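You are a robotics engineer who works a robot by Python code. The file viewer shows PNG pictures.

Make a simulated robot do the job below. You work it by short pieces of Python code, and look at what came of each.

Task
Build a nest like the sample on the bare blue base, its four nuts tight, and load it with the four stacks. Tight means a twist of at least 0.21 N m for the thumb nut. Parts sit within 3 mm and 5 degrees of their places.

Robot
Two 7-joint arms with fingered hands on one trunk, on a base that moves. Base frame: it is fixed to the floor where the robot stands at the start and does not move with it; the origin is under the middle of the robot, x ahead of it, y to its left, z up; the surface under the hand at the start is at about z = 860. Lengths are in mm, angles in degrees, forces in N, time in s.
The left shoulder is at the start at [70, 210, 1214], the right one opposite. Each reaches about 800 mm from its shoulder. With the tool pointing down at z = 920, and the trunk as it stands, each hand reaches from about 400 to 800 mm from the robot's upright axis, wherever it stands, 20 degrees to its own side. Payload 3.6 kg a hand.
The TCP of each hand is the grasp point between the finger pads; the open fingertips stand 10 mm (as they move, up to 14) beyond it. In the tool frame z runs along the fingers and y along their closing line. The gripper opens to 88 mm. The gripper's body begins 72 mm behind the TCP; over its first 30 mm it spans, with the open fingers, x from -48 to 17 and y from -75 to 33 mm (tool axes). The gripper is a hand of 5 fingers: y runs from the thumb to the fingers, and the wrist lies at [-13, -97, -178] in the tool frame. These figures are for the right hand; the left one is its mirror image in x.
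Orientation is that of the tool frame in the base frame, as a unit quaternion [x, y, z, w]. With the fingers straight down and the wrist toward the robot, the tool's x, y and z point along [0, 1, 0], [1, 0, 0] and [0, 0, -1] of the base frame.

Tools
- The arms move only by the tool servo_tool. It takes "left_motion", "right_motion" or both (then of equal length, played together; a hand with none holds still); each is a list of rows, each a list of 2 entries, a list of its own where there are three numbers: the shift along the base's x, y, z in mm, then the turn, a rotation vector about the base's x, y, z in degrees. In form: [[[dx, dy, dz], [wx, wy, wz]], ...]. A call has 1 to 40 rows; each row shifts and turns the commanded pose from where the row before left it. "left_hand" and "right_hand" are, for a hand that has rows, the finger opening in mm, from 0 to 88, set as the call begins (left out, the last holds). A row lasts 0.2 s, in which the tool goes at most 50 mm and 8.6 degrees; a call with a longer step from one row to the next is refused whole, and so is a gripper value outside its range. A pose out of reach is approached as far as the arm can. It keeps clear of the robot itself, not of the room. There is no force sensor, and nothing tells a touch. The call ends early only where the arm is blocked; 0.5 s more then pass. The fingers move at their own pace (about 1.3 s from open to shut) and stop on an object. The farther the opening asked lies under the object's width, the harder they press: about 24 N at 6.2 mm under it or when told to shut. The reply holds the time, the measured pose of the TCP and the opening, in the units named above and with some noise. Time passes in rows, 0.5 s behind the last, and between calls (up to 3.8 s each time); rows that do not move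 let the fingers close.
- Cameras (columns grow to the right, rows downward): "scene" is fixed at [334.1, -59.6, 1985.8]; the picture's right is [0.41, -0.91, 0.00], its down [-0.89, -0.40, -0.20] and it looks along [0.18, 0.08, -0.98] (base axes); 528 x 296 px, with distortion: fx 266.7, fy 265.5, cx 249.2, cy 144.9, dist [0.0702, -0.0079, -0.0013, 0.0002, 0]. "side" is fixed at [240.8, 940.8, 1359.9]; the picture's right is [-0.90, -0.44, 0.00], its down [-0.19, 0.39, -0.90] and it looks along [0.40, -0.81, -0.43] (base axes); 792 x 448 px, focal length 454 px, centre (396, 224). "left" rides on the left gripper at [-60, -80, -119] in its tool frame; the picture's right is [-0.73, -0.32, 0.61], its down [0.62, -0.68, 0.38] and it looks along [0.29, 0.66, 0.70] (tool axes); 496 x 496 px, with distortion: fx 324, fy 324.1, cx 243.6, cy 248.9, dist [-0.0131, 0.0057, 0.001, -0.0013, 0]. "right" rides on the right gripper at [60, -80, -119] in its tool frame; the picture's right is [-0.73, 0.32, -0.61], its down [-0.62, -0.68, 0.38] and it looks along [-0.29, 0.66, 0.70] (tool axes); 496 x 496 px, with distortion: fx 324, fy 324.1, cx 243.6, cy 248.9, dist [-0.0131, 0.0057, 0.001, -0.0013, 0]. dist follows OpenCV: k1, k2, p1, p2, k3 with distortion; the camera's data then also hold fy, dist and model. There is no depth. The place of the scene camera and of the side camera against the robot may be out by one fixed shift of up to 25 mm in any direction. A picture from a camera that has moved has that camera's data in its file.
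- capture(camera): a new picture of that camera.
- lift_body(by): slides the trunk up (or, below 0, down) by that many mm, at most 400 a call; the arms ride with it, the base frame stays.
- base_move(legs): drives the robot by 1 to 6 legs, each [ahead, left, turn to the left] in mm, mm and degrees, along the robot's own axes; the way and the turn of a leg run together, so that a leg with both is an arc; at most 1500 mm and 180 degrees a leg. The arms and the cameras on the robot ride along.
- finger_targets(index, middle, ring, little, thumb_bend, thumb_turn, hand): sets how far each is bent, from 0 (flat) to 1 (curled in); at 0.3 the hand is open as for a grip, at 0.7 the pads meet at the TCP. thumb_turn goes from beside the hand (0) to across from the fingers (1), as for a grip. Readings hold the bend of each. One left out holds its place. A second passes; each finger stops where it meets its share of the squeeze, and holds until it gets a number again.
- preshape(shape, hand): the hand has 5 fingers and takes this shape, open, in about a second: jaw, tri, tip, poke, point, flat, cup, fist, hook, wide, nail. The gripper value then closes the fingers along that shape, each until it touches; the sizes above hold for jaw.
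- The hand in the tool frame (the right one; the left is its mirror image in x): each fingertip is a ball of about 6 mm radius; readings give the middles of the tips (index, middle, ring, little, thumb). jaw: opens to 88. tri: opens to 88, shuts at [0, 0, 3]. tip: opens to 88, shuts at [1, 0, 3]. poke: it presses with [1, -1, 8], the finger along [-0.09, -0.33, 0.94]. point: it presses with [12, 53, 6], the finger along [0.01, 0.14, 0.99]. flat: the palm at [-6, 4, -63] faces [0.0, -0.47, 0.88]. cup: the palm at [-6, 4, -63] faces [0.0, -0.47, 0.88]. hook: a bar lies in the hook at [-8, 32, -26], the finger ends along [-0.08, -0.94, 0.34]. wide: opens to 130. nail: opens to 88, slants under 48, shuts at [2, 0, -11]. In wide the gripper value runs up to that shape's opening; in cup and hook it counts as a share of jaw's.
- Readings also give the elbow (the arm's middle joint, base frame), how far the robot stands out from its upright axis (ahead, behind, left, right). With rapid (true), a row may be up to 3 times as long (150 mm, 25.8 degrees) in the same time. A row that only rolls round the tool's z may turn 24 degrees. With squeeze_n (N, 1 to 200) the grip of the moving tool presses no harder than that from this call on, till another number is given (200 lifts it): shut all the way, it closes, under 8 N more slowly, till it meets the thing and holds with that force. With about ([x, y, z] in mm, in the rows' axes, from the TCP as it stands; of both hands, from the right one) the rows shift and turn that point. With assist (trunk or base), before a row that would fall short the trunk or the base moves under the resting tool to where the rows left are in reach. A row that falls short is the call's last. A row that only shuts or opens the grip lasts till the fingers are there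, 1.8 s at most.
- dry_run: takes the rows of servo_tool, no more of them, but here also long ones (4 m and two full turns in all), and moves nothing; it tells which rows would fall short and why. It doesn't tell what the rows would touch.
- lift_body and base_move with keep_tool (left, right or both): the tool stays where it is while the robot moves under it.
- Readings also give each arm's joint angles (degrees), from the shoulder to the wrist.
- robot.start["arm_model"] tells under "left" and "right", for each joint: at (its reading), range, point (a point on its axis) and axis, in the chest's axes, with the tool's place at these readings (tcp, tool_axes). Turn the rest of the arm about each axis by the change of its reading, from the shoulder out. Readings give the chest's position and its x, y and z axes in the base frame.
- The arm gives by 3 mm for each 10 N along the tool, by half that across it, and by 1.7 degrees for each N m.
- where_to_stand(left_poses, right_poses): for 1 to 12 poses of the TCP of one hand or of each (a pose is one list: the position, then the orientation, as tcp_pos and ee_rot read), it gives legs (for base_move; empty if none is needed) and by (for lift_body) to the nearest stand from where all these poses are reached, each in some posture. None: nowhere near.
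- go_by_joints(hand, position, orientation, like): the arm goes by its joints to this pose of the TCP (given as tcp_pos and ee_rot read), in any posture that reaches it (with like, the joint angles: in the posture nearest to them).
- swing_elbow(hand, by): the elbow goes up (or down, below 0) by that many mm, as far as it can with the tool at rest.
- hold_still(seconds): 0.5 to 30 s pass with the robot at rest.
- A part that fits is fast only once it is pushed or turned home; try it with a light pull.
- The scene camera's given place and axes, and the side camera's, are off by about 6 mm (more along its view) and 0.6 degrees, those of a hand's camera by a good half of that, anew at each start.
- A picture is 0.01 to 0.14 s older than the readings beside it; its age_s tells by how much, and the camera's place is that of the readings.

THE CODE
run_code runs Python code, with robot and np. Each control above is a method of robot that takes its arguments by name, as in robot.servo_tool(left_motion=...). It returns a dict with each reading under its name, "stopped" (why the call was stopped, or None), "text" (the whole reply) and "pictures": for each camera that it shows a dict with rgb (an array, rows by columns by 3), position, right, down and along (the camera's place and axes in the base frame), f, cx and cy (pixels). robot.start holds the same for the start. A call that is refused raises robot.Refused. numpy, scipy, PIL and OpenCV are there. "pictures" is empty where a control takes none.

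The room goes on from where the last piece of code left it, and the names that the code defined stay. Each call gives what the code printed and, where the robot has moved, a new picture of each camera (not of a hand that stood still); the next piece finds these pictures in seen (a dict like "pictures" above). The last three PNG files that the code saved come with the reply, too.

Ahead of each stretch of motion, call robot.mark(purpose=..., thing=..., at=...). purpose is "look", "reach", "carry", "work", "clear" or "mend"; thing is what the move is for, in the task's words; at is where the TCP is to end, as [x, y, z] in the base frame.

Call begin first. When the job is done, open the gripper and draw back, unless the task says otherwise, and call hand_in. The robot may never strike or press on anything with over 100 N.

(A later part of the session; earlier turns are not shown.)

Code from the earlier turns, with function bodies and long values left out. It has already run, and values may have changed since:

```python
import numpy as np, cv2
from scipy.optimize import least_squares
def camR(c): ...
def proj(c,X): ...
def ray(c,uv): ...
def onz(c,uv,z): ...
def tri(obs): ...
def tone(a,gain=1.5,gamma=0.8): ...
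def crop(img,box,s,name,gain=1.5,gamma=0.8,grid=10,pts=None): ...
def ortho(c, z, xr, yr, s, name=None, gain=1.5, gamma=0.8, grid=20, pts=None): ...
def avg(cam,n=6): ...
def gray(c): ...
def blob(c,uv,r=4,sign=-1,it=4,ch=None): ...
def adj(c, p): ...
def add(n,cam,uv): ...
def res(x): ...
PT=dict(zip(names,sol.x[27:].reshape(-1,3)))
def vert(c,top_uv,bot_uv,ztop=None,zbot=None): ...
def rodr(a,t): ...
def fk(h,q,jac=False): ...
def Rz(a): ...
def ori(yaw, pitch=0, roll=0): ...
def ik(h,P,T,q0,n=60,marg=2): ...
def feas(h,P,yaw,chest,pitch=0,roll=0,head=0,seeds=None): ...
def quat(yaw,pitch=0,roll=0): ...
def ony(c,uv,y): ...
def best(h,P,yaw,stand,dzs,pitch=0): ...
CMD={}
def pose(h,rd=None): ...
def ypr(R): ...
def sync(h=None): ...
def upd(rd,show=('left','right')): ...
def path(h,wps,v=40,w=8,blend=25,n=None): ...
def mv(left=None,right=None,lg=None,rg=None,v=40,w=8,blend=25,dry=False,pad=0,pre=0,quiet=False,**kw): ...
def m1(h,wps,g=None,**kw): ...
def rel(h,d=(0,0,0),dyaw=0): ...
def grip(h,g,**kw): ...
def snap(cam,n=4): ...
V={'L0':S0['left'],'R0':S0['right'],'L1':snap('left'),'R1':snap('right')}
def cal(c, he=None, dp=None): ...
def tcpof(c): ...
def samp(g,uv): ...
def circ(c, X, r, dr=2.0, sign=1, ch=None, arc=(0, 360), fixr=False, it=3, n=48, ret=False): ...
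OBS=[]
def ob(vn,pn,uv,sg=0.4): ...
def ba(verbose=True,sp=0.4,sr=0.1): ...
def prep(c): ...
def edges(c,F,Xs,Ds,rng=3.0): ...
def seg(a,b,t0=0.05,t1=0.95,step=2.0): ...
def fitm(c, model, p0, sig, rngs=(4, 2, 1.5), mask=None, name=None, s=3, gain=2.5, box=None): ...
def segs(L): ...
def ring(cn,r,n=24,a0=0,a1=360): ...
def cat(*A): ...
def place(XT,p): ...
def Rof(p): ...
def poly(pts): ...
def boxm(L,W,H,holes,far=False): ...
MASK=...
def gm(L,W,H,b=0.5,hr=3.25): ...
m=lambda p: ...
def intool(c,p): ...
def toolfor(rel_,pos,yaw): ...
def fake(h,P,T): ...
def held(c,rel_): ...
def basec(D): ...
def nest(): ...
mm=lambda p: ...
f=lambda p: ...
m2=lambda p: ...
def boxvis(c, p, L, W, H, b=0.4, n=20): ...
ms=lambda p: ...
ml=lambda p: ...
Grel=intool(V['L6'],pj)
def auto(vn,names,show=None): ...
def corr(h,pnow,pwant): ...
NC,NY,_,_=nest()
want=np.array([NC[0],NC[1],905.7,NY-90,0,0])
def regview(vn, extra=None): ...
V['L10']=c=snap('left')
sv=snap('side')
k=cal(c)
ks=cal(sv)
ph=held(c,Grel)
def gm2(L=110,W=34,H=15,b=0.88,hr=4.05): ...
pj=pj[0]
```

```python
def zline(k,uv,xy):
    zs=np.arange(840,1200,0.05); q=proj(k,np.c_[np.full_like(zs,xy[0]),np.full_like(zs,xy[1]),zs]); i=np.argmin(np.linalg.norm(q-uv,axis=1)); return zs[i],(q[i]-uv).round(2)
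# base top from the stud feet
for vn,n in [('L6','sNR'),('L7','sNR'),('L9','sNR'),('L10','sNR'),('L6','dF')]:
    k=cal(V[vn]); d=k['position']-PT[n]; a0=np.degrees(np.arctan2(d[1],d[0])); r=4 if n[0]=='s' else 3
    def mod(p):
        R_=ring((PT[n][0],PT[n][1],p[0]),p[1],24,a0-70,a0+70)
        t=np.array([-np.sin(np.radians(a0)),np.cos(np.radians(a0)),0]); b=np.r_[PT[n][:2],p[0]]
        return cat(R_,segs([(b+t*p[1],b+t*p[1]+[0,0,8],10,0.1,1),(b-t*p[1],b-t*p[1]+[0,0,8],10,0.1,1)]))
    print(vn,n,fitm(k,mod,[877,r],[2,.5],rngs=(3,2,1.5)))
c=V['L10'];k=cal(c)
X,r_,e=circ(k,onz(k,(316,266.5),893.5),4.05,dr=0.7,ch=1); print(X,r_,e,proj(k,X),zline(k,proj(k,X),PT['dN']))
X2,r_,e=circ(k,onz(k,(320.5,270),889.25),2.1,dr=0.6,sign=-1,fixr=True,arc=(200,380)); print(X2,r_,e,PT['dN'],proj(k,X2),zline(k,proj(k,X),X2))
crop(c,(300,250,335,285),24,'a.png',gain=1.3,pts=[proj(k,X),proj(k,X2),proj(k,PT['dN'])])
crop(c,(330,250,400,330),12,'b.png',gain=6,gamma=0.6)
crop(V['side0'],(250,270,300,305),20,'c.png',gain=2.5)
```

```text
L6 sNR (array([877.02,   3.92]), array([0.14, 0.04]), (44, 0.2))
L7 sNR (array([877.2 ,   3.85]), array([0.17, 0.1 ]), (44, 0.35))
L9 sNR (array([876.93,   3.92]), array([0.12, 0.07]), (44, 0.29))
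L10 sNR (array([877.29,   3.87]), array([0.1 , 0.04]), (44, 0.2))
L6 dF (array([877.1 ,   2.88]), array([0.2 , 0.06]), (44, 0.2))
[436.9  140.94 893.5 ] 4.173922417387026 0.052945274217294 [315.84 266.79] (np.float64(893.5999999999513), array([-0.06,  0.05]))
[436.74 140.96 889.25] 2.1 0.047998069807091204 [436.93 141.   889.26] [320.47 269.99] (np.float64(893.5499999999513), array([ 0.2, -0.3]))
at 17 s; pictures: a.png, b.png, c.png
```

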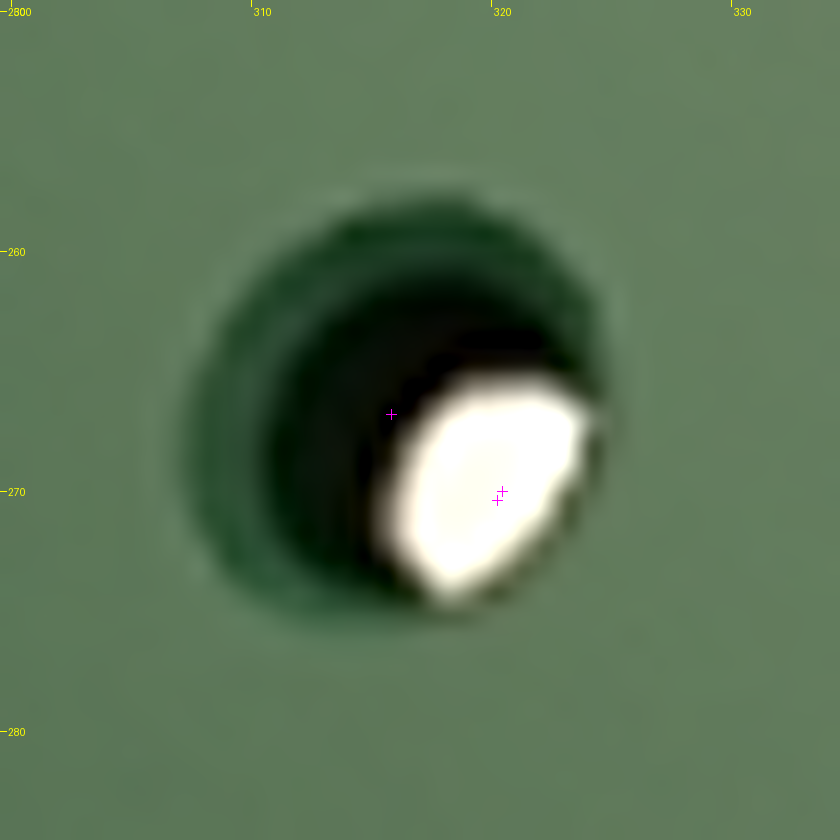

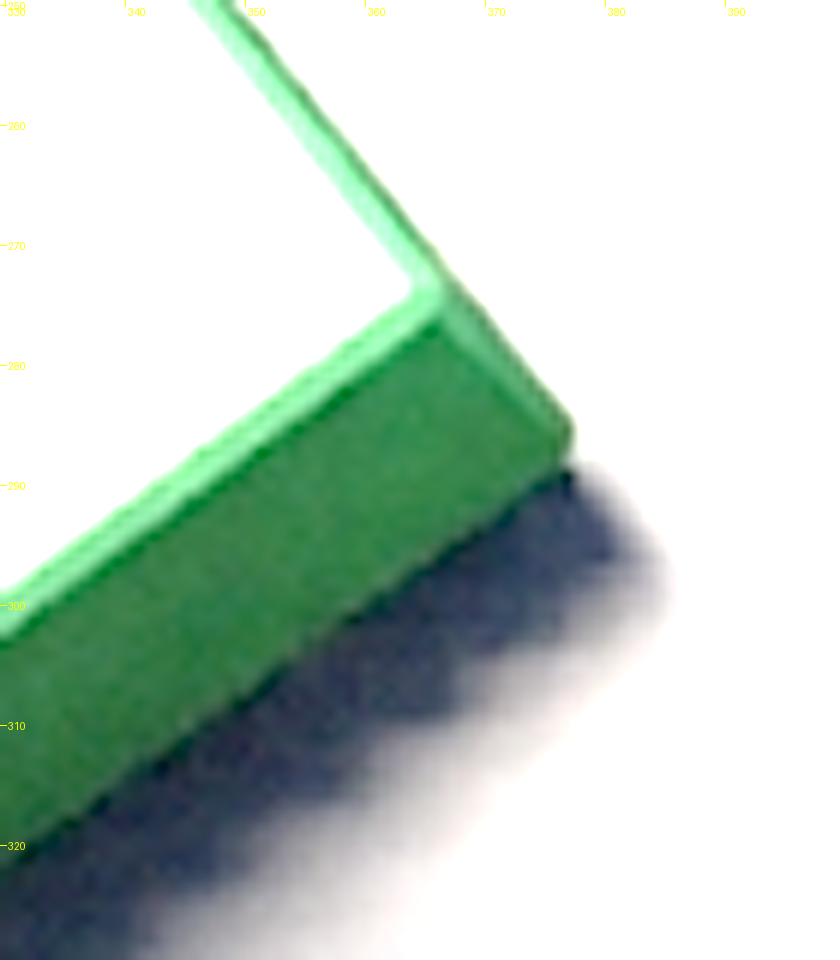

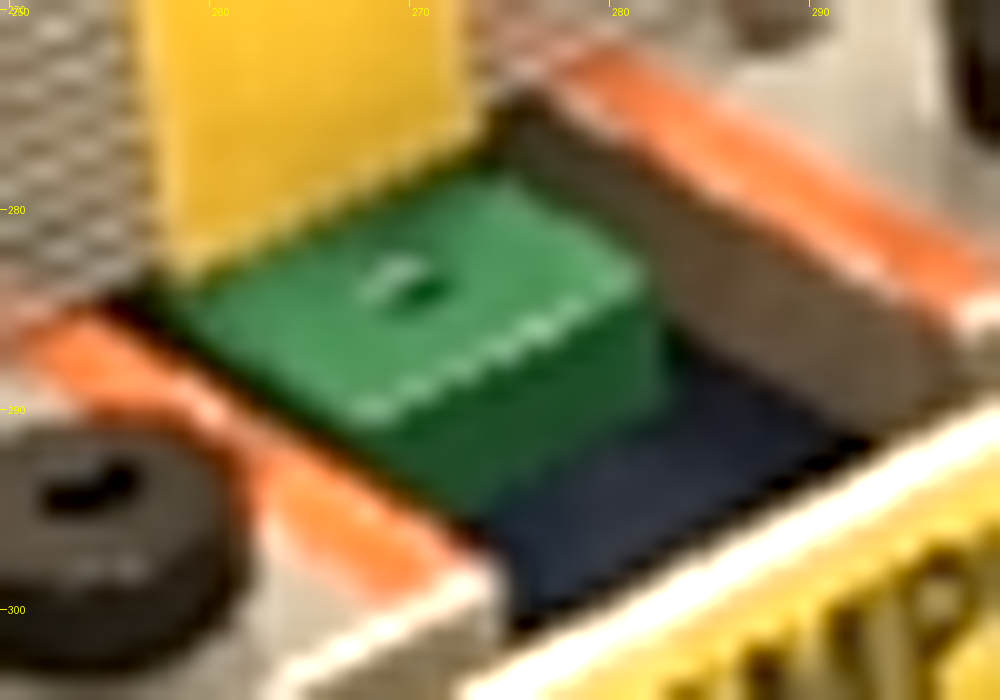

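```python
mv(left=[rel('left',(0,0,-6))],v=4,pad=1)
def gcheck(vn):
    V[vn]=c=snap('left'); 
    auto(vn,['sNR','kNR','sNL','B0','B1']); regview(vn); k=cal(c)
    for z in (892.2,893.5):
        X,r_,e=circ(k,np.r_[PT['dN'][:2],z],4.1,dr=0.7,ch=1); print(X,r_,e,zline(k,proj(k,X),PT['dN']))
    print(c['tips'][[0,1,4]].tolist())
    crop(c,(150,190,400,430),4,'a.png',gain=2.5)
gcheck('L11')
```

```text
t=17.6 left pos [477.4 129.2 892.3] ypr [-104.82    1.08   -0.32] gap 23.9 err [-0.5  0.5  9.3] rot [ 0.11 -0.15  0.15]
["left joints allow a turn about the tool's z of: [150.0, -100.0]"]
   L11 sNR [0.5 2. ] 3.01 0.05
   L11 kNR [0.7 1.9] 5.23 0.17
   L11 B0 [0.5 1.1] 4.4 0.1
   L11 B1 [0.3 0.9] 5.1 0.1
  dp [-0.55 -0.32  0.62 -0.01  0.05  0.03] res 0.66
[437.4 140.6 892.2] 4.274441271811385 0.05538094895195034 (np.float64(892.799999999952), array([ 0.65, -0.83]))
[437.38 141.5  893.5 ] 4.220436263682117 0.050877490603030484 (np.float64(892.799999999952), array([ 0.66, -0.82]))
[[-6.2, 17.0, 2.5], [7.1, 17.0, 2.2], [0.4, -22.6, 1.9]]
at 18 s; pictures: scene, side, a.png
```

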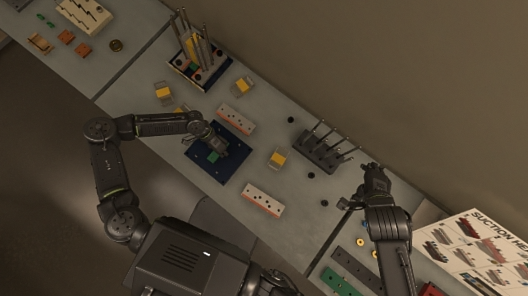

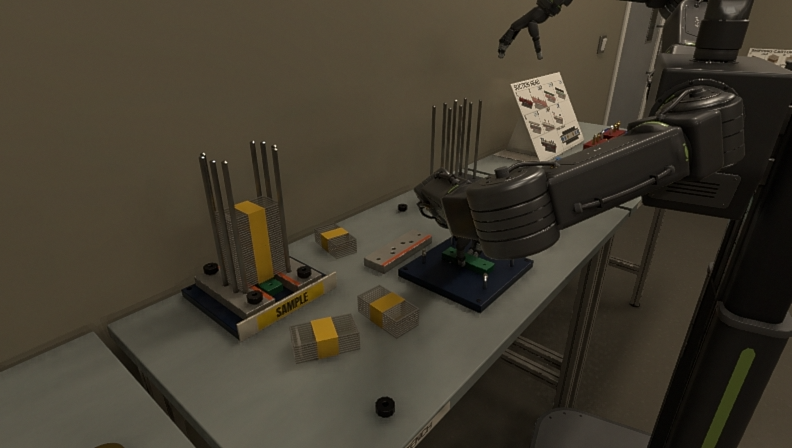

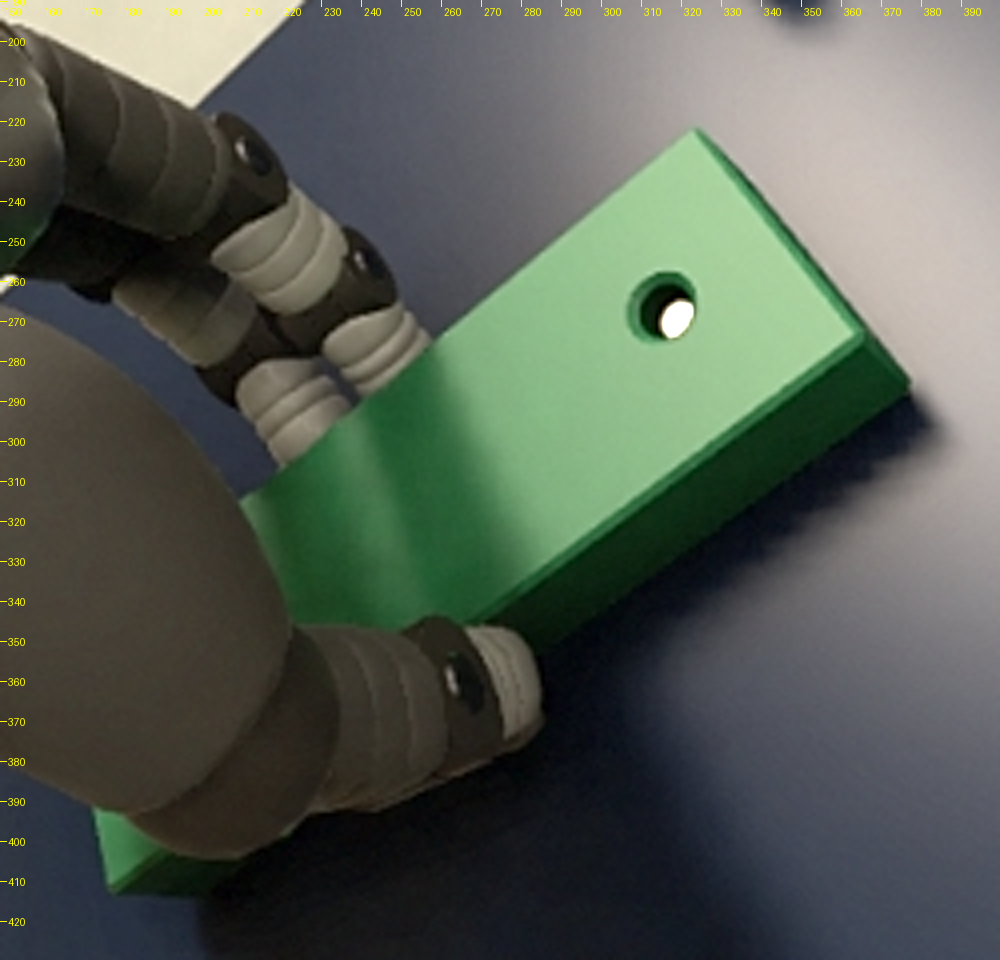

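```python
def gdepth(c):
    k=cal(c)
    X,r_,e=circ(k,np.r_[PT['dN'][:2],892.8],4.15,dr=0.7,ch=1); u=proj(k,X)
    X2,r2,e2=circ(k,np.r_[X[:2],889.25],2.1,dr=0.6,sign=-1,fixr=True,arc=(200,380)); print('dowel',X2,e2,'top z',zline(k,u,X2))
    crop(c,(300,250,335,285),20,'b.png',gain=1.3,pts=[u,proj(k,X2)])
    return X2,zline(k,u,X2)[0]
X2,zt=gdepth(V['L11'])
k=cal(V['L11'])
p=np.r_[NC[:2]+X2[:2]-PT['dN'][:2],zt,NY-90,0,0]
print(fitm([k],[ml],p,[.2,.2,1,.1,1,2],rngs=(2,1.5,1.5),mask=MASK,name='a.png',s=4))
k=cal(V['L10']); p=np.r_[NC[:2],893.55,NY-90,0,0]
print(fitm([k],[ml],p,[.2,.2,1,.1,1,2],rngs=(2,1.5,1.5),mask=MASK))
sv=snap('side'); ks=cal(sv)
for n in ['dF','dN']:
    u=blob(sv,proj(ks,np.r_[PT[n][:2],892.5]),2.2,ch=1); print(n,u,zline(ks,u,PT[n]))
ks0=cal(V['side0'])
for n in ['G0','G1']:
    u=blob(V['side0'],proj(ks0,PT[n]),2.2,ch=1); print(n,PT[n][2],zline(ks0,u,PT[n]))
```

```text
dowel [437.19 141.55 889.25] 0.02980042829516716 top z (np.float64(893.5999999999513), array([ 0.26, -0.35]))
(array([ 475.98,  132.5 ,  894.85, -104.65,   -0.57,    0.16]), array([0.03, 0.06, 0.09, 0.07, 0.1 , 0.11]), (178, 0.1))
(array([ 475.54,  131.29,  893.87, -104.68,   -0.67,    0.18]), array([0.03, 0.06, 0.09, 0.07, 0.1 , 0.11]), (177, 0.11))
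dF [451.82 252.95] (np.float64(889.8999999999546), array([-0.31, -0.03]))
dN [484.   263.99] (np.float64(893.1999999999516), array([0.1 , 0.01]))
G0 875.5146458661212 (np.float64(875.7999999999674), array([ 0.02, -0.  ]))
G1 875.508019414089 (np.float64(875.4999999999677), array([-0.06, -0.01]))
at 18 s; pictures: b.png, a.png
```

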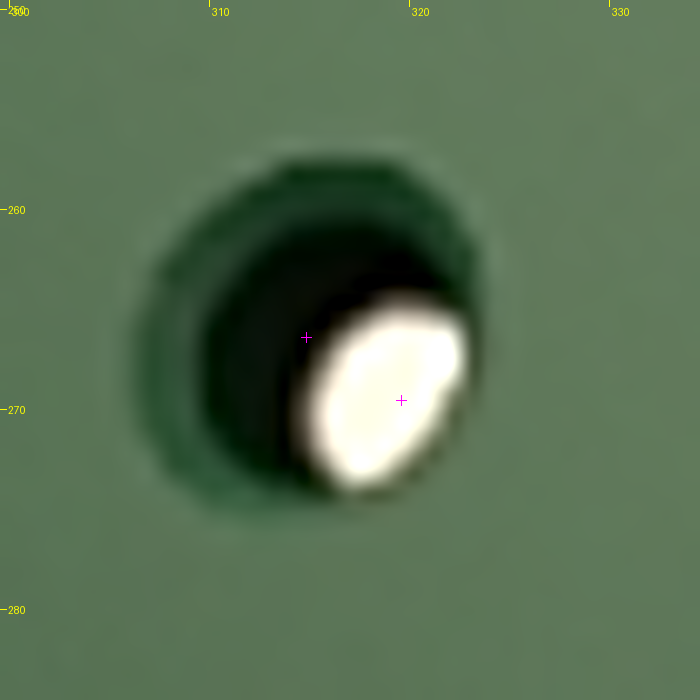

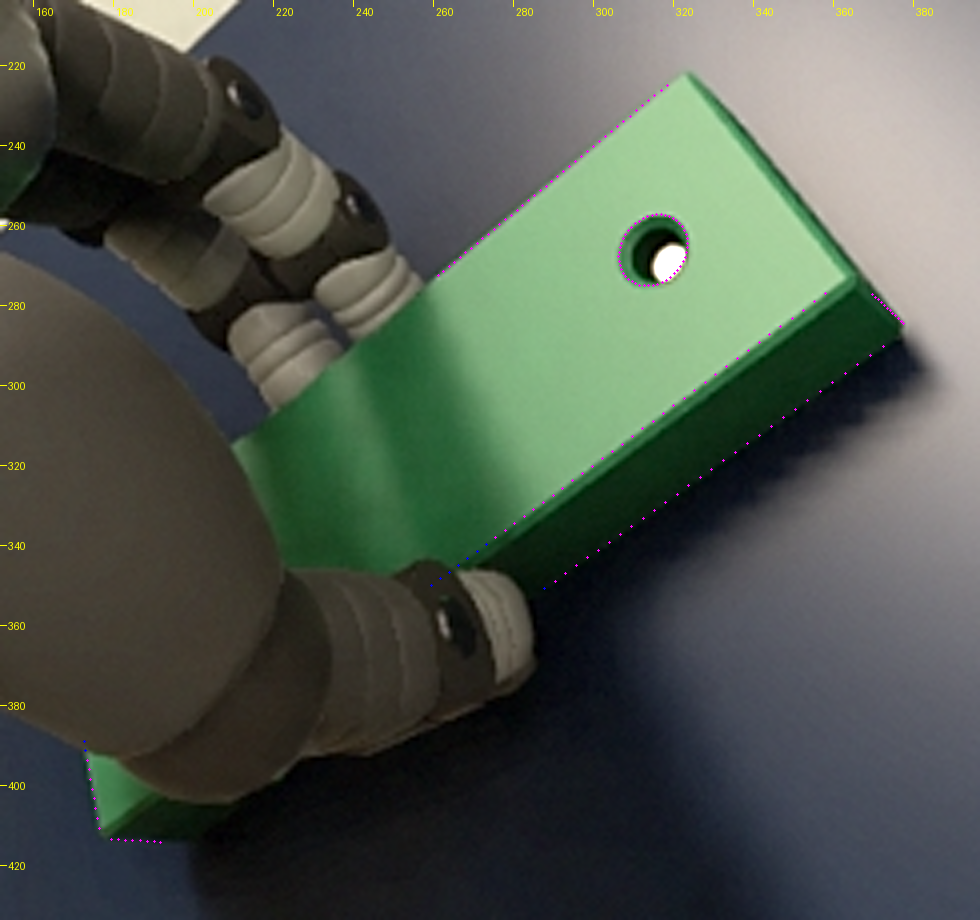

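```python
mv(left=[rel('left',(-0.5,0.3,12.5))],v=6)
V['L12']=c=snap('left'); auto('L12',['sNR','kNR','B0','B1']); regview('L12'); print(tcpof(c)[0],c['tips'][[0,1,4]].tolist())
crop(c,(150,190,400,430),4,'a.png',gain=2.5)
try: gdepth(c)
except Exception as e: print(e)
```

```text
t=18.8 left pos [476.8 129.6 895.3] ypr [-104.94    1.11   -0.55] gap 23.7 err [-0.6  0.6 -0.2] rot [0.14 0.08 0.03]
["left joints allow a turn about the tool's z of: [150.0, -100.0]"]
   L12 sNR [-2.1  1.4] 3.04 0.05
   L12 kNR [-1.5  1.3] 5.26 0.21
   L12 B0 [-1.1  0.5] 4.4 0.1
   L12 B1 [-1.2  0.5] 5.1 0.1
  dp [-1.06  0.33 -0.14  0.03 -0.02 -0.01] res 0.56
[475.74 129.93 895.16] [[-6.8, 17.4, 3.0], [8.0, 19.0, 3.7], [0.4, -22.6, 1.9]]
dowel [437.02 141.14 889.25] 0.05889392568988017 top z (np.float64(893.1999999999516), array([-0.41,  0.52]))
at 19 s; pictures: scene, left, side, a.png, b.png
```

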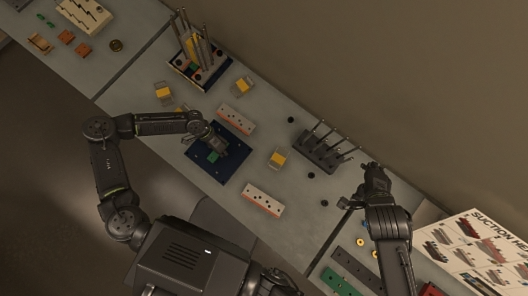

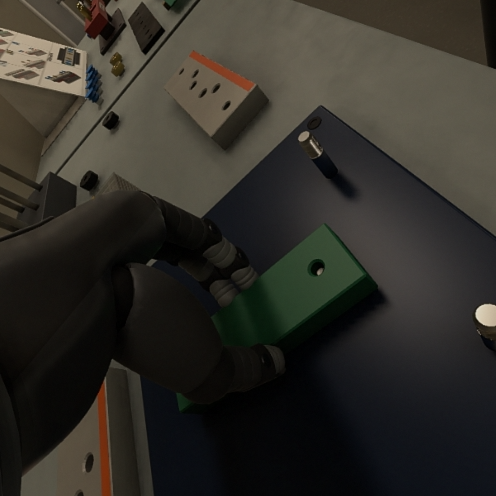

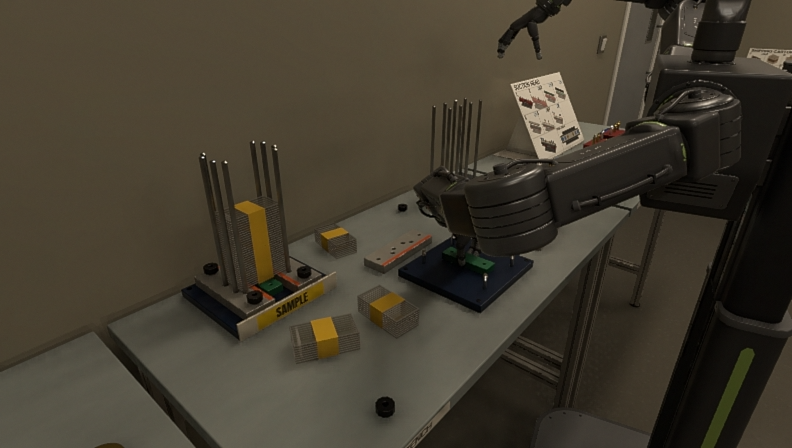

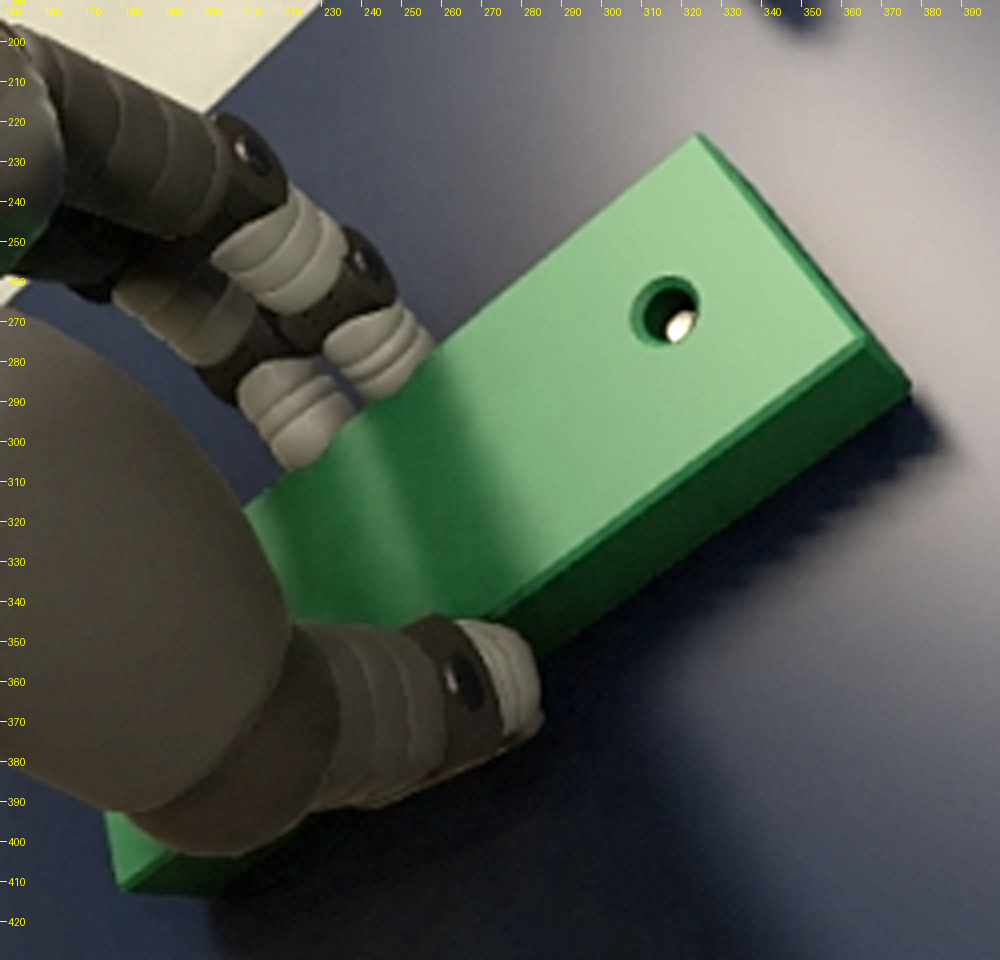

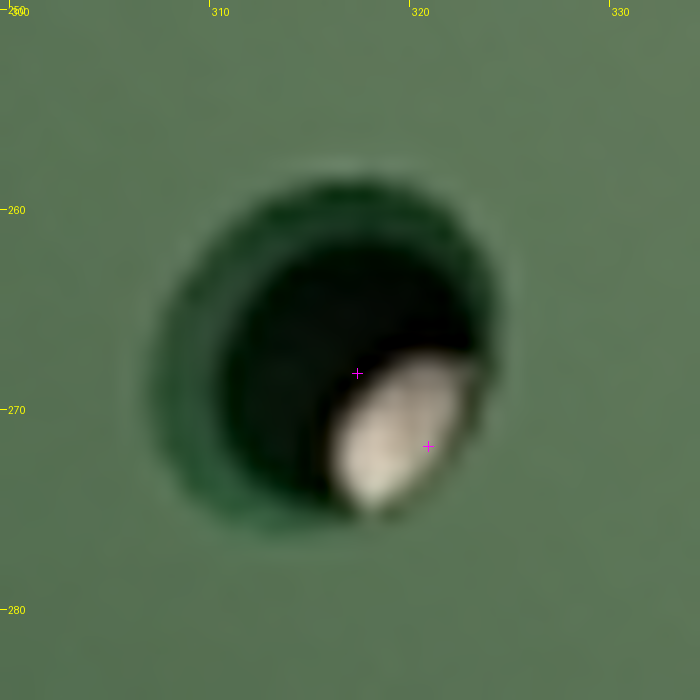

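```python
import matplotlib; matplotlib.use('Agg'); import matplotlib.pyplot as plt
fig,ax=plt.subplots(3,2,figsize=(14,11))
for vn,p,col in [('L10',np.r_[NC[:2],893.55,NY-90,0,0],'r'),('L4',np.r_[(PT['G0']+PT['G1'])/2,-40.96,0,0],'g'),('L3',np.r_[(PT['G0']+PT['G1'])/2,-40.96,0,0],'b'),('L2',np.r_[(PT['G0']+PT['G1'])/2,-40.96,0,0],'k')]:
    k=cal(V[vn]); g_=k['rgb'][...,1]
    ys=np.linspace(-50,-15,60)
    def prof(pts):
        X=np.array([[[x,y,z] for y in ys] for x,z in pts])@Rof(p).T+p[:3]; return samp(g_,proj(k,X)).mean(1)
    zs=np.arange(3,-20,-.05); I=prof([(-17,z) for z in zs]); ax[0,0].plot(zs,I,col,label=vn); ax[0,1].plot(zs,np.gradient(I),col)
    xs=np.arange(13,20,.05); I=prof([(x,0) for x in xs]); ax[1,0].plot(xs,I,col); ax[1,1].plot(xs,np.gradient(I),col)
    xs=np.arange(-20,-13,.05); I=prof([(x,0) for x in xs]); ax[2,0].plot(xs,I,col); ax[2,1].plot(xs,np.gradient(I),col)
ax[0,0].legend()
for a_ in ax.ravel(): a_.grid()
ax[0,1].set_xticks(range(-20,4)); plt.tight_layout(); plt.savefig('a.png',dpi=80)
# table height by matching its mottled surface between views
def hp(a): a=np.log(a.mean(2)+5); return cv2.GaussianBlur(a,(0,0),1.5)-cv2.GaussianBlur(a,(0,0),7)
for a_,b_,xr,yr in [('L2','L3',(660,715),(-75,-25)),('L0','L3',(660,715),(-75,-25)),('L6','L7',(400,470),(-40,20)),('L6','L10',(260,330),(-30,50))]:
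    out=[]
    for z in np.arange(855,866,1.):
        A=hp(ortho(cal(V[a_]),z,xr,yr,1))[6:-6,6:-6];B=hp(ortho(cal(V[b_]),z,xr,yr,1))[6:-6,6:-6]; out.append(np.corrcoef(A.ravel(),B.ravel())[0,1])
    print(a_,b_,np.array(out))
```

```text
Traceback (most recent call last):
  File "code36", line 2, in <module>
    import matplotlib; matplotlib.use('Agg'); import matplotlib.pyplot as plt
    ^^^^^^^^^^^^^^^^^
ModuleNotFoundError: No module named 'matplotlib'
at 19 s; pictures: none, as the robot has not moved
```

```python
from scipy.signal import find_peaks
def pk(x,I):
    G=np.abs(np.gradient(I,x)); j,_=find_peaks(G,height=max(G.max()*0.1,1.5)); return [(round(float(x[i]),2),int(np.gradient(I,x)[i])) for i in j]
for vn,p in [('L10',np.r_[NC[:2],893.55,NY-90,0,0]),('L4',np.r_[(PT['G0']+PT['G1'])/2,-40.96,0,0]),('L3',np.r_[(PT['G0']+PT['G1'])/2,-40.96,0,0]),('L2',np.r_[(PT['G0']+PT['G1'])/2,-40.96,0,0]),('L0',np.r_[(PT['G0']+PT['G1'])/2,-40.96,0,0])]:
    k=cal(V[vn]); g_=k['rgb'][...,1]
    ys=np.linspace(-50,-15,60)
    def prof(pts):
        X=np.array([[[x,y,z] for y in ys] for x,z in pts])@Rof(p).T+p[:3]; return samp(g_,proj(k,X)).mean(1)
    zs=np.arange(4,-20,-.05); print(vn,'side',pk(zs,prof([(-17,z) for z in zs])))
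    xs=np.arange(13,20,.05); print('   far',pk(xs,prof([(x,0) for x in xs])))
    xs=np.arange(-20,-13,.05); print('   near',pk(xs,prof([(x,0) for x in xs])), 'cam',(Rof(p).T@(k['position']-p[:3])).round())
def hp(a): a=np.log(np.clip(a.mean(2),0,255)+5); return cv2.GaussianBlur(a,(0,0),1.5)-cv2.GaussianBlur(a,(0,0),7)
for a_,b_,xr,yr in [('L2','L3',(660,715),(-75,-25)),('L0','L3',(660,715),(-75,-25)),('L6','L7',(400,470),(-40,20)),('L6','L10',(260,330),(-30,50))]:
    out=[]
    for z in np.arange(855,866,1.):
        A=hp(ortho(cal(V[a_]),z,xr,yr,1))[6:-6,6:-6];B=hp(ortho(cal(V[b_]),z,xr,yr,1))[6:-6,6:-6]; out.append(np.corrcoef(A.ravel(),B.ravel())[0,1])
    print(a_,b_,np.array(out))
print(PT['G0'],PT['A0'],PT['n1t'])
```

```text
L10 side [(2.95, -3), (1.75, 38), (0.6, -4), (-0.55, 23), (-14.65, 5)]
   far [(16.3, -46)]
   near [(-17.3, 45), (-16.7, -7), (-16.05, 70)] cam [-79. -61. 118.]
L4 side [(2.4, 5), (0.15, 21), (-12.55, 3), (-14.0, -17), (-17.75, -4)]
   far [(16.15, -7), (17.05, 29), (17.9, -4)]
   near [(-16.9, 38), (-15.7, 10)] cam [-81. -63. 118.]
L3 side [(3.45, 3), (0.5, 12), (-11.4, 2), (-13.65, -11), (-18.9, -2)]
   far [(16.25, -7), (17.15, 27), (18.05, -5)]
   near [(-16.8, 32), (-15.65, 8)] cam [-78. -64. 161.]
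L2 side [(0.3, 11), (-10.9, 2), (-13.95, -12)]
   far [(15.5, -4), (17.05, 17), (18.65, -3)]
   near [(-16.85, 22)] cam [-149.  -91.  255.]
L0 side [(-0.1, 10), (-10.1, 2), (-14.2, -11)]
   far [(14.3, -3), (16.9, 13), (19.45, -2)]
   near [(-17.05, 15), (-14.5, -1)] cam [-290. -160.  399.]
L2 L3 [0.23 0.25 0.27 0.28 0.3  0.3  0.31 0.32 0.32 0.32 0.32]
L0 L3 [-0.18 -0.15 -0.12 -0.09 -0.06 -0.02  0.02  0.07  0.11  0.16  0.2 ]
L6 L7 [-0.23 -0.22 -0.2  -0.17 -0.14 -0.11 -0.08 -0.03  0.02  0.1   0.19]
L6 L10 [0.01 0.04 0.06 0.08 0.1  0.11 0.12 0.13 0.14 0.14 0.15]
[768.96  73.21 875.51] [653.22 197.35 879.31] [735.15 -95.07 876.28]
at 19 s; pictures: none, as the robot has not moved
```

```python
mv(left=[rel('left',(0,0,-15.5))],v=6,pad=1)
V['L13']=c=snap('left'); auto('L13',['sNR','kNR','B0','B1']); regview('L13'); print(tcpof(c)[0],c['tips'][[0,1,4]].tolist())
k=cal(c); X,r_,e=circ(k,np.r_[PT['dN'][:2],893.5],4.15,dr=0.7,ch=1); print(X,r_,e)
gdepth(c)
crop(c,(150,190,400,430),4,'a.png',gain=2.5)
```

```text
t=20.0 left pos [474.6 128.4 889.8] ypr [-104.71    0.97   -0.34] gap 24.5 err [-2.8 -0.6  9.8] rot [ 0.22 -0.16  0.26]
["left joints allow a turn about the tool's z of: [150.0, -100.0]"]
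   L13 sNR [-0.5  0.9] 3.03 0.05
   L13 kNR [-0.1  1. ] 5.37 0.17
   L13 B0 [-0.2  0.5] 4.4 0.1
   L13 B1 [-0.   0.5] 5.1 0.1
  dp [-0.43  0.02  0.14 -0.02  0.02  0.01] res 0.56
[474.17 128.42 889.94] [[-6.9, 16.8, 3.2], [7.9, 17.5, 0.7], [0.4, -22.6, 1.9]]
[437.02 141.55 893.5 ] 4.191736666593356 0.04753704053961716
dowel [437.17 141.14 889.25] 0.015145352016132874 top z (np.float64(892.8999999999519), array([-0.21,  0.28]))
at 20 s; pictures: scene, left, side, b.png, a.png
```

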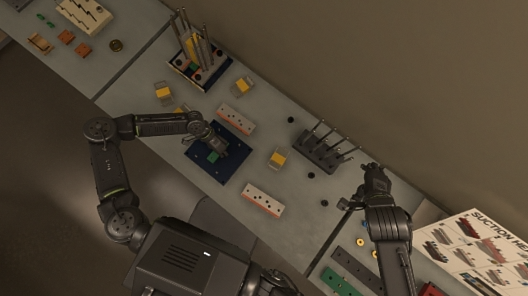

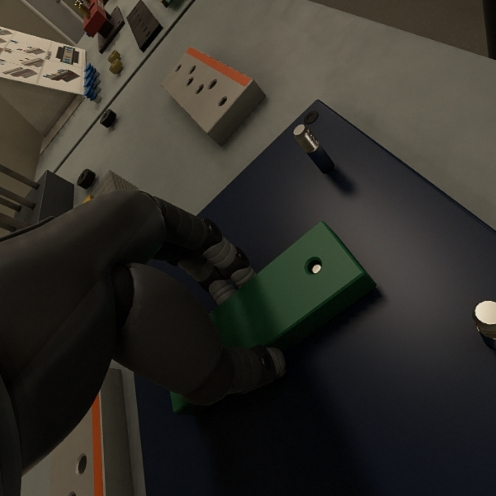

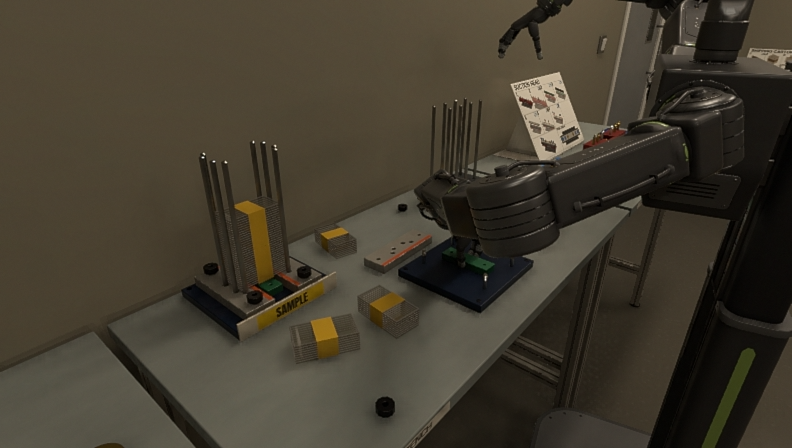

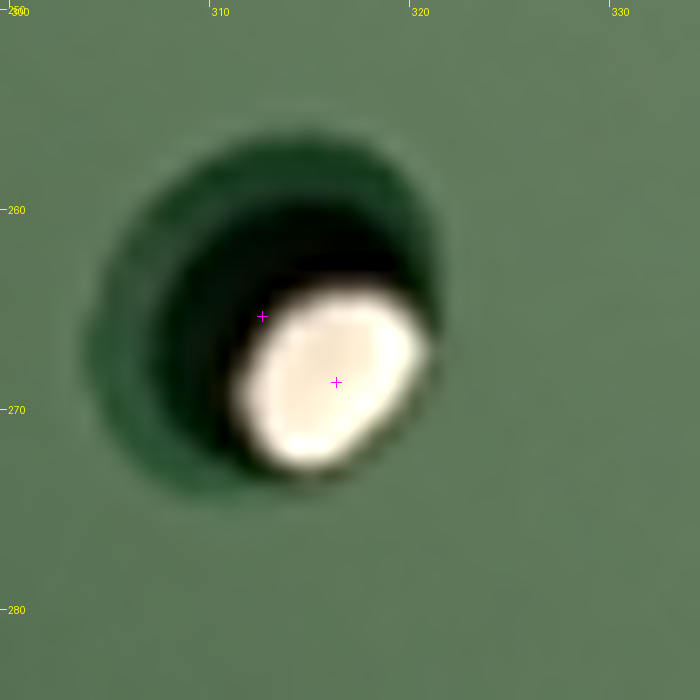

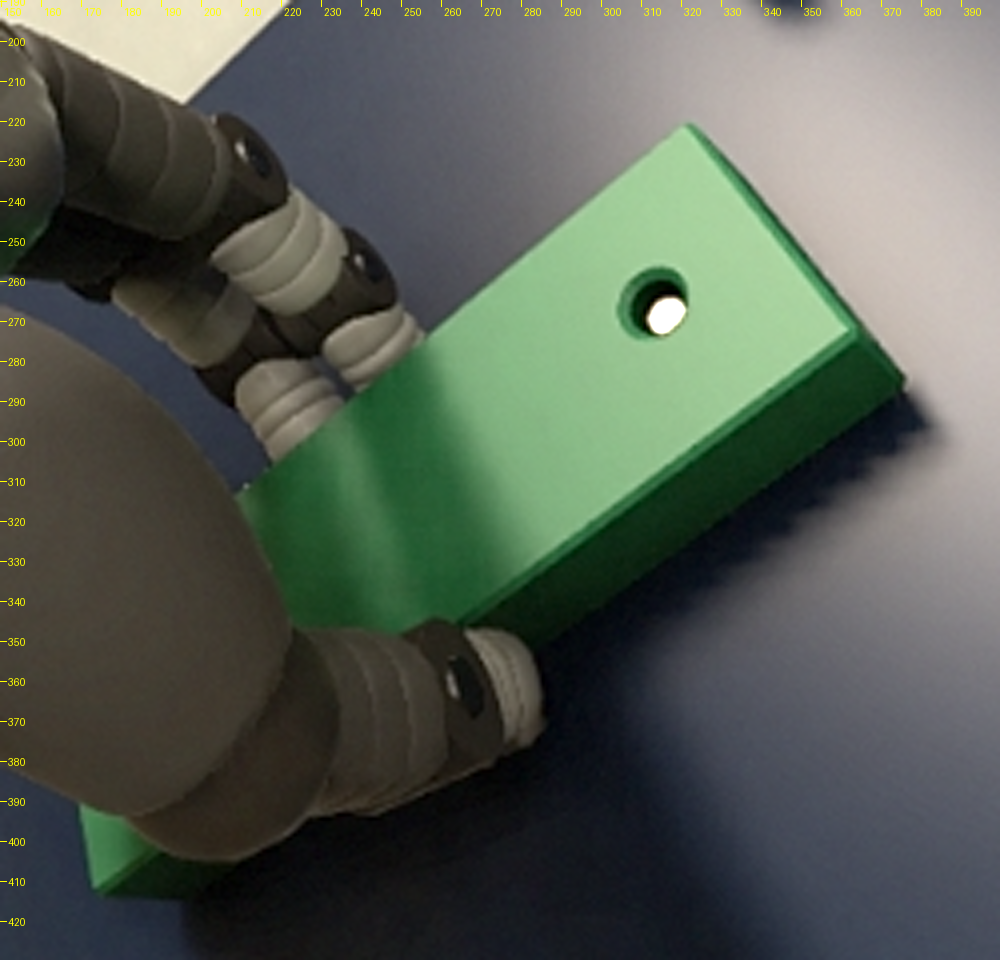

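```python
robot.mark(purpose='clear',thing='green strip',at=[477,129,935])
mv(left=[rel('left',(0,0,10))],v=6,lg=60,pad=2)
def barpose(b):
    c=(PT[b+'0']+PT[b+'5'])/2; d=PT[b+'0']-PT[b+'5']; return c,np.degrees(np.arctan2(d[1],d[0]))-90
cA,yA=barpose('A'); print(cA,yA)
robot.mark(purpose='reach',thing='far bar with the orange stripe',at=[float(cA[0]),float(cA[1]),875])
mv(left=[rel('left',(0,0,45)),((560,127,945),ori(-58)),((cA[0],cA[1],925),ori(yA))],lg=82)
V['L14']=c=snap('left'); print(c['tips'])
crop(c,(0,0,496,496),2,'a.png',gain=2.2,grid=20,pts=[proj(cal(c),PT[n]) for n in ['A0','A1','A2','A3','A4','A5','n1t','sFR','sFL']])
crop(snap('side'),(390,215,545,320),7,'b.png',gain=2.2)
```

```text
t=21.5 left pos [474.9 128.5 890. ] ypr [-104.71    1.11   -0.55] gap 59.1 err [-2.5 -0.5  0. ] rot [0.14 0.08 0.26]
["left joints allow a turn about the tool's z of: [150.0, -100.0]"]
[637.4  125.06 879.31] -12.35130298709025
t=24.7 left pos [637.3 125.3 923.8] ypr [-12.34  -0.18   0.14] gap 81.7 err [-0.1  0.2 -1.2] rot [0.18 0.14 0.01]
["left joints allow a turn about the tool's z of: [110.0, -100.0]"]
[[ -6.8  45.3   3.8]
 [  8.3  47.7   3.6]
 [ 20.4  -6.3 -47.3]
 [ 29.9  -7.4 -52.5]
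 [  0.  -47.6   3. ]]
at 25 s; pictures: scene, left, side, a.png, b.png
```

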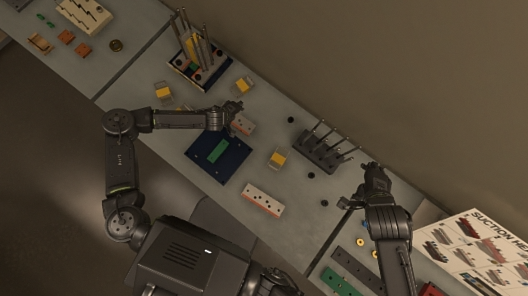

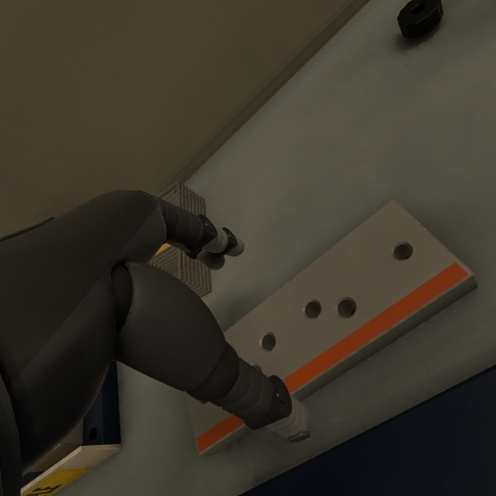

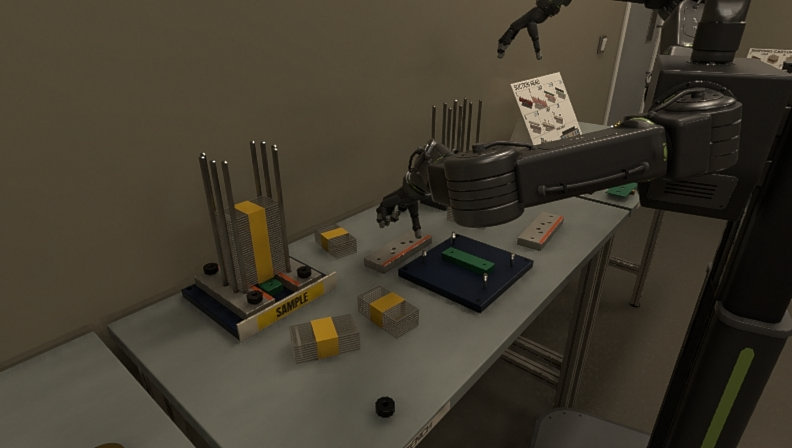

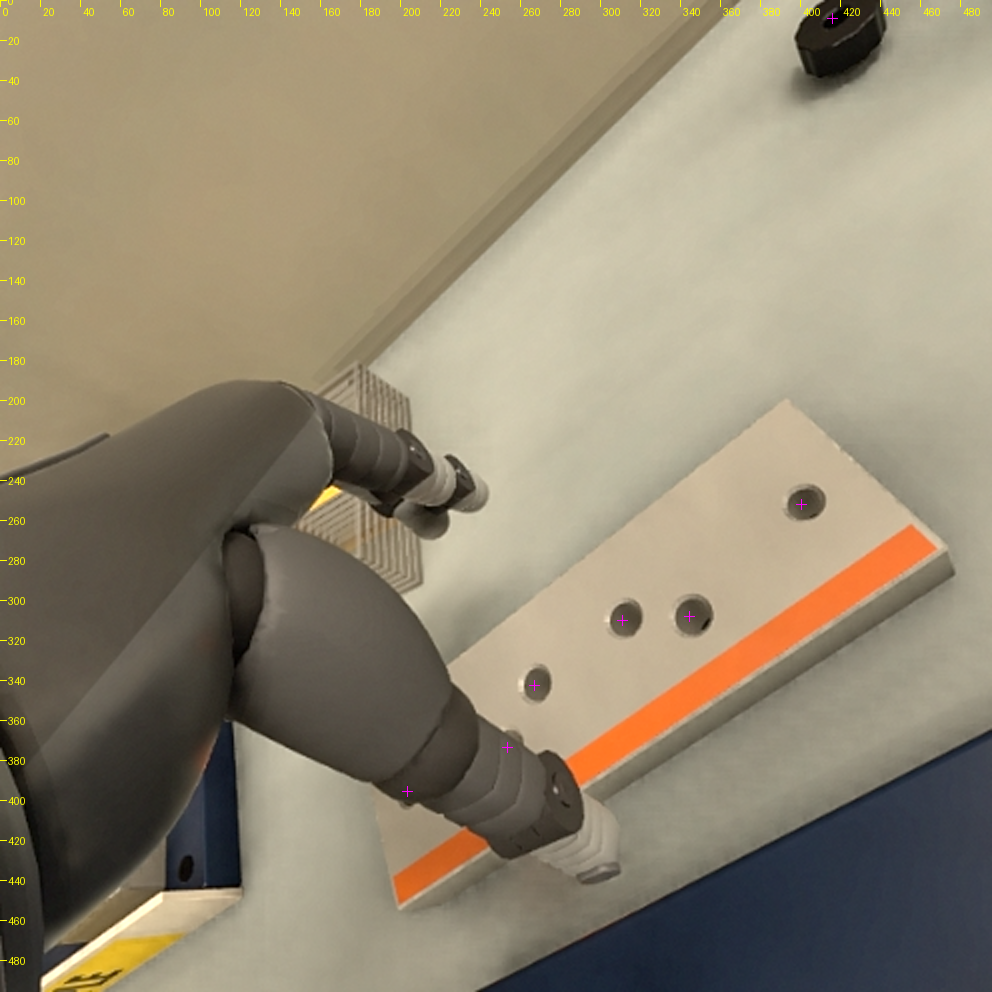

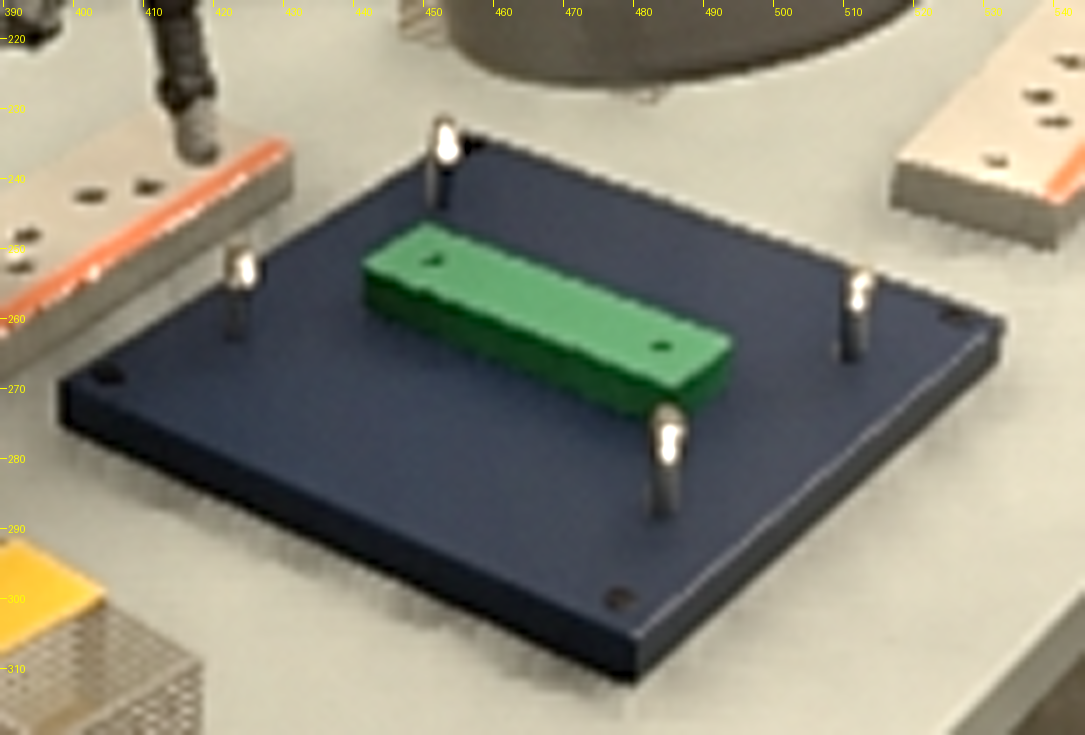

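```python
auto('L14',['A2','A3','A4','A5']); ba(1)
cA,yA=barpose('A'); print(cA,yA)
HB=np.array([(Rz(-yA)@(PT['A%d'%i]-cA))[:2] for i in range(6)]); print(HB)
cB,yB=barpose('B'); print(cB,yB,np.array([(Rz(-yB)@(PT['B%d'%i]-cB))[:2] for i in range(6)]))
def barm(q,full=False):
    s0,s1,sl,wf,wn,hb,le,r1,r2,xa,ya,xb,yb=q
    S=[((s0,-sl,0),(s0,sl,0),60,.02,.98),((s1,-sl,0),(s1,sl,0),60,.02,.98),((s0,-sl,0),(s1,-sl,0),6,.2,.8),((s0,sl,0),(s1,sl,0),6,.2,.8),((wf,-le,0),(wf,le,0),50,.02,.98),((wn,-le,-hb),(wn,le,-hb),40,.02,.98),((-18,-le,0),(27,-le,0),14,.05,.95),((-18,le,0),(27,le,0),14,.05,.95)]
    return cat(segs(S),*[ring((x,y*s,-0.7),r,20) for x,y,r in [(0,74,r1),(xa,ya,r2),(xb,yb,r2)] for s in(-1,1)])
MASK0={'left':poly([(0,230),(120,185),(160,192),(215,210),(248,240),(240,262),(215,272),(200,290),(228,338),(285,372),(314,415),(312,445),(280,445),(240,425),(200,404),(115,364),(20,480),(0,496)])}
q0=[-28,-19,87,28.5,-29,19,88,4.5,5.2,-7,33,4,17]
pA=np.r_[cA+[0,0,0.7],yA,0,0]
r_=fitm([cal(V['L14']),cal(V['L2']),cal(V['L0'])],[lambda p:place(barm(p[6:]),p)]*3,np.r_[pA,q0],[.3,.3,.3,.1,.01,.01,1,1,1,1,.01,1,1,.3,.3,.5,.5,.5,.5],rngs=(3,2,1.5),mask=MASK0,name='a.png',s=3); print(r_)
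```

```text
L14 A2 [ 1.5 -0.7] 4.98 0.08
   L14 A3 [ 1.5 -0.7] 5.04 0.08
   L14 A4 [ 2.  -0.5] 5.23 0.15
   L14 A5 [ 2.2 -1. ] 4.6 0.11
cost 38.1 n 458
left [-3.13  0.9  -1.53  0.12  0.16  0.24] +- [0.43 0.46 1.09 0.07 0.1  0.11]
right [ 0.06  0.47  0.43  0.13 -0.01  0.02] +- [1.76 1.79 1.69 0.19 0.2  0.21]
  side0 rms 0.35 max 1.41 sNR 
[637.85 124.53 878.46] -12.267751045548039
[[  0.    74.05]
 [ -7.17  33.44]
 [  3.84  16.98]
 [  3.78 -17.08]
 [ -7.   -33.65]
 [ -0.   -74.05]]
[ 366.73 -123.99  878.43] -7.7815071253665735 [[  0.    74.04]
 [ -7.12  33.75]
 [  3.83  17.34]
 [  3.85 -16.64]
 [ -7.29 -32.98]
 [  0.   -74.04]]
(array([638.  , 124.66, 878.74, -12.2 ,   0.01,  -0.  , -28.97, -19.75,  87.94,  28.65, -29.  ,  18.49,  89.74,   4.43,   5.06,  -7.06,  33.6 ,
         3.9 ,  17.  ]), array([0.04, 0.03, 0.06, 0.01, 0.01, 0.01, 0.04, 0.04, 0.06, 0.05, 0.01, 0.14, 0.04, 0.03, 0.02, 0.06, 0.05, 0.05, 0.04]), (934, 0.1))
at 25 s; pictures: a.png
```

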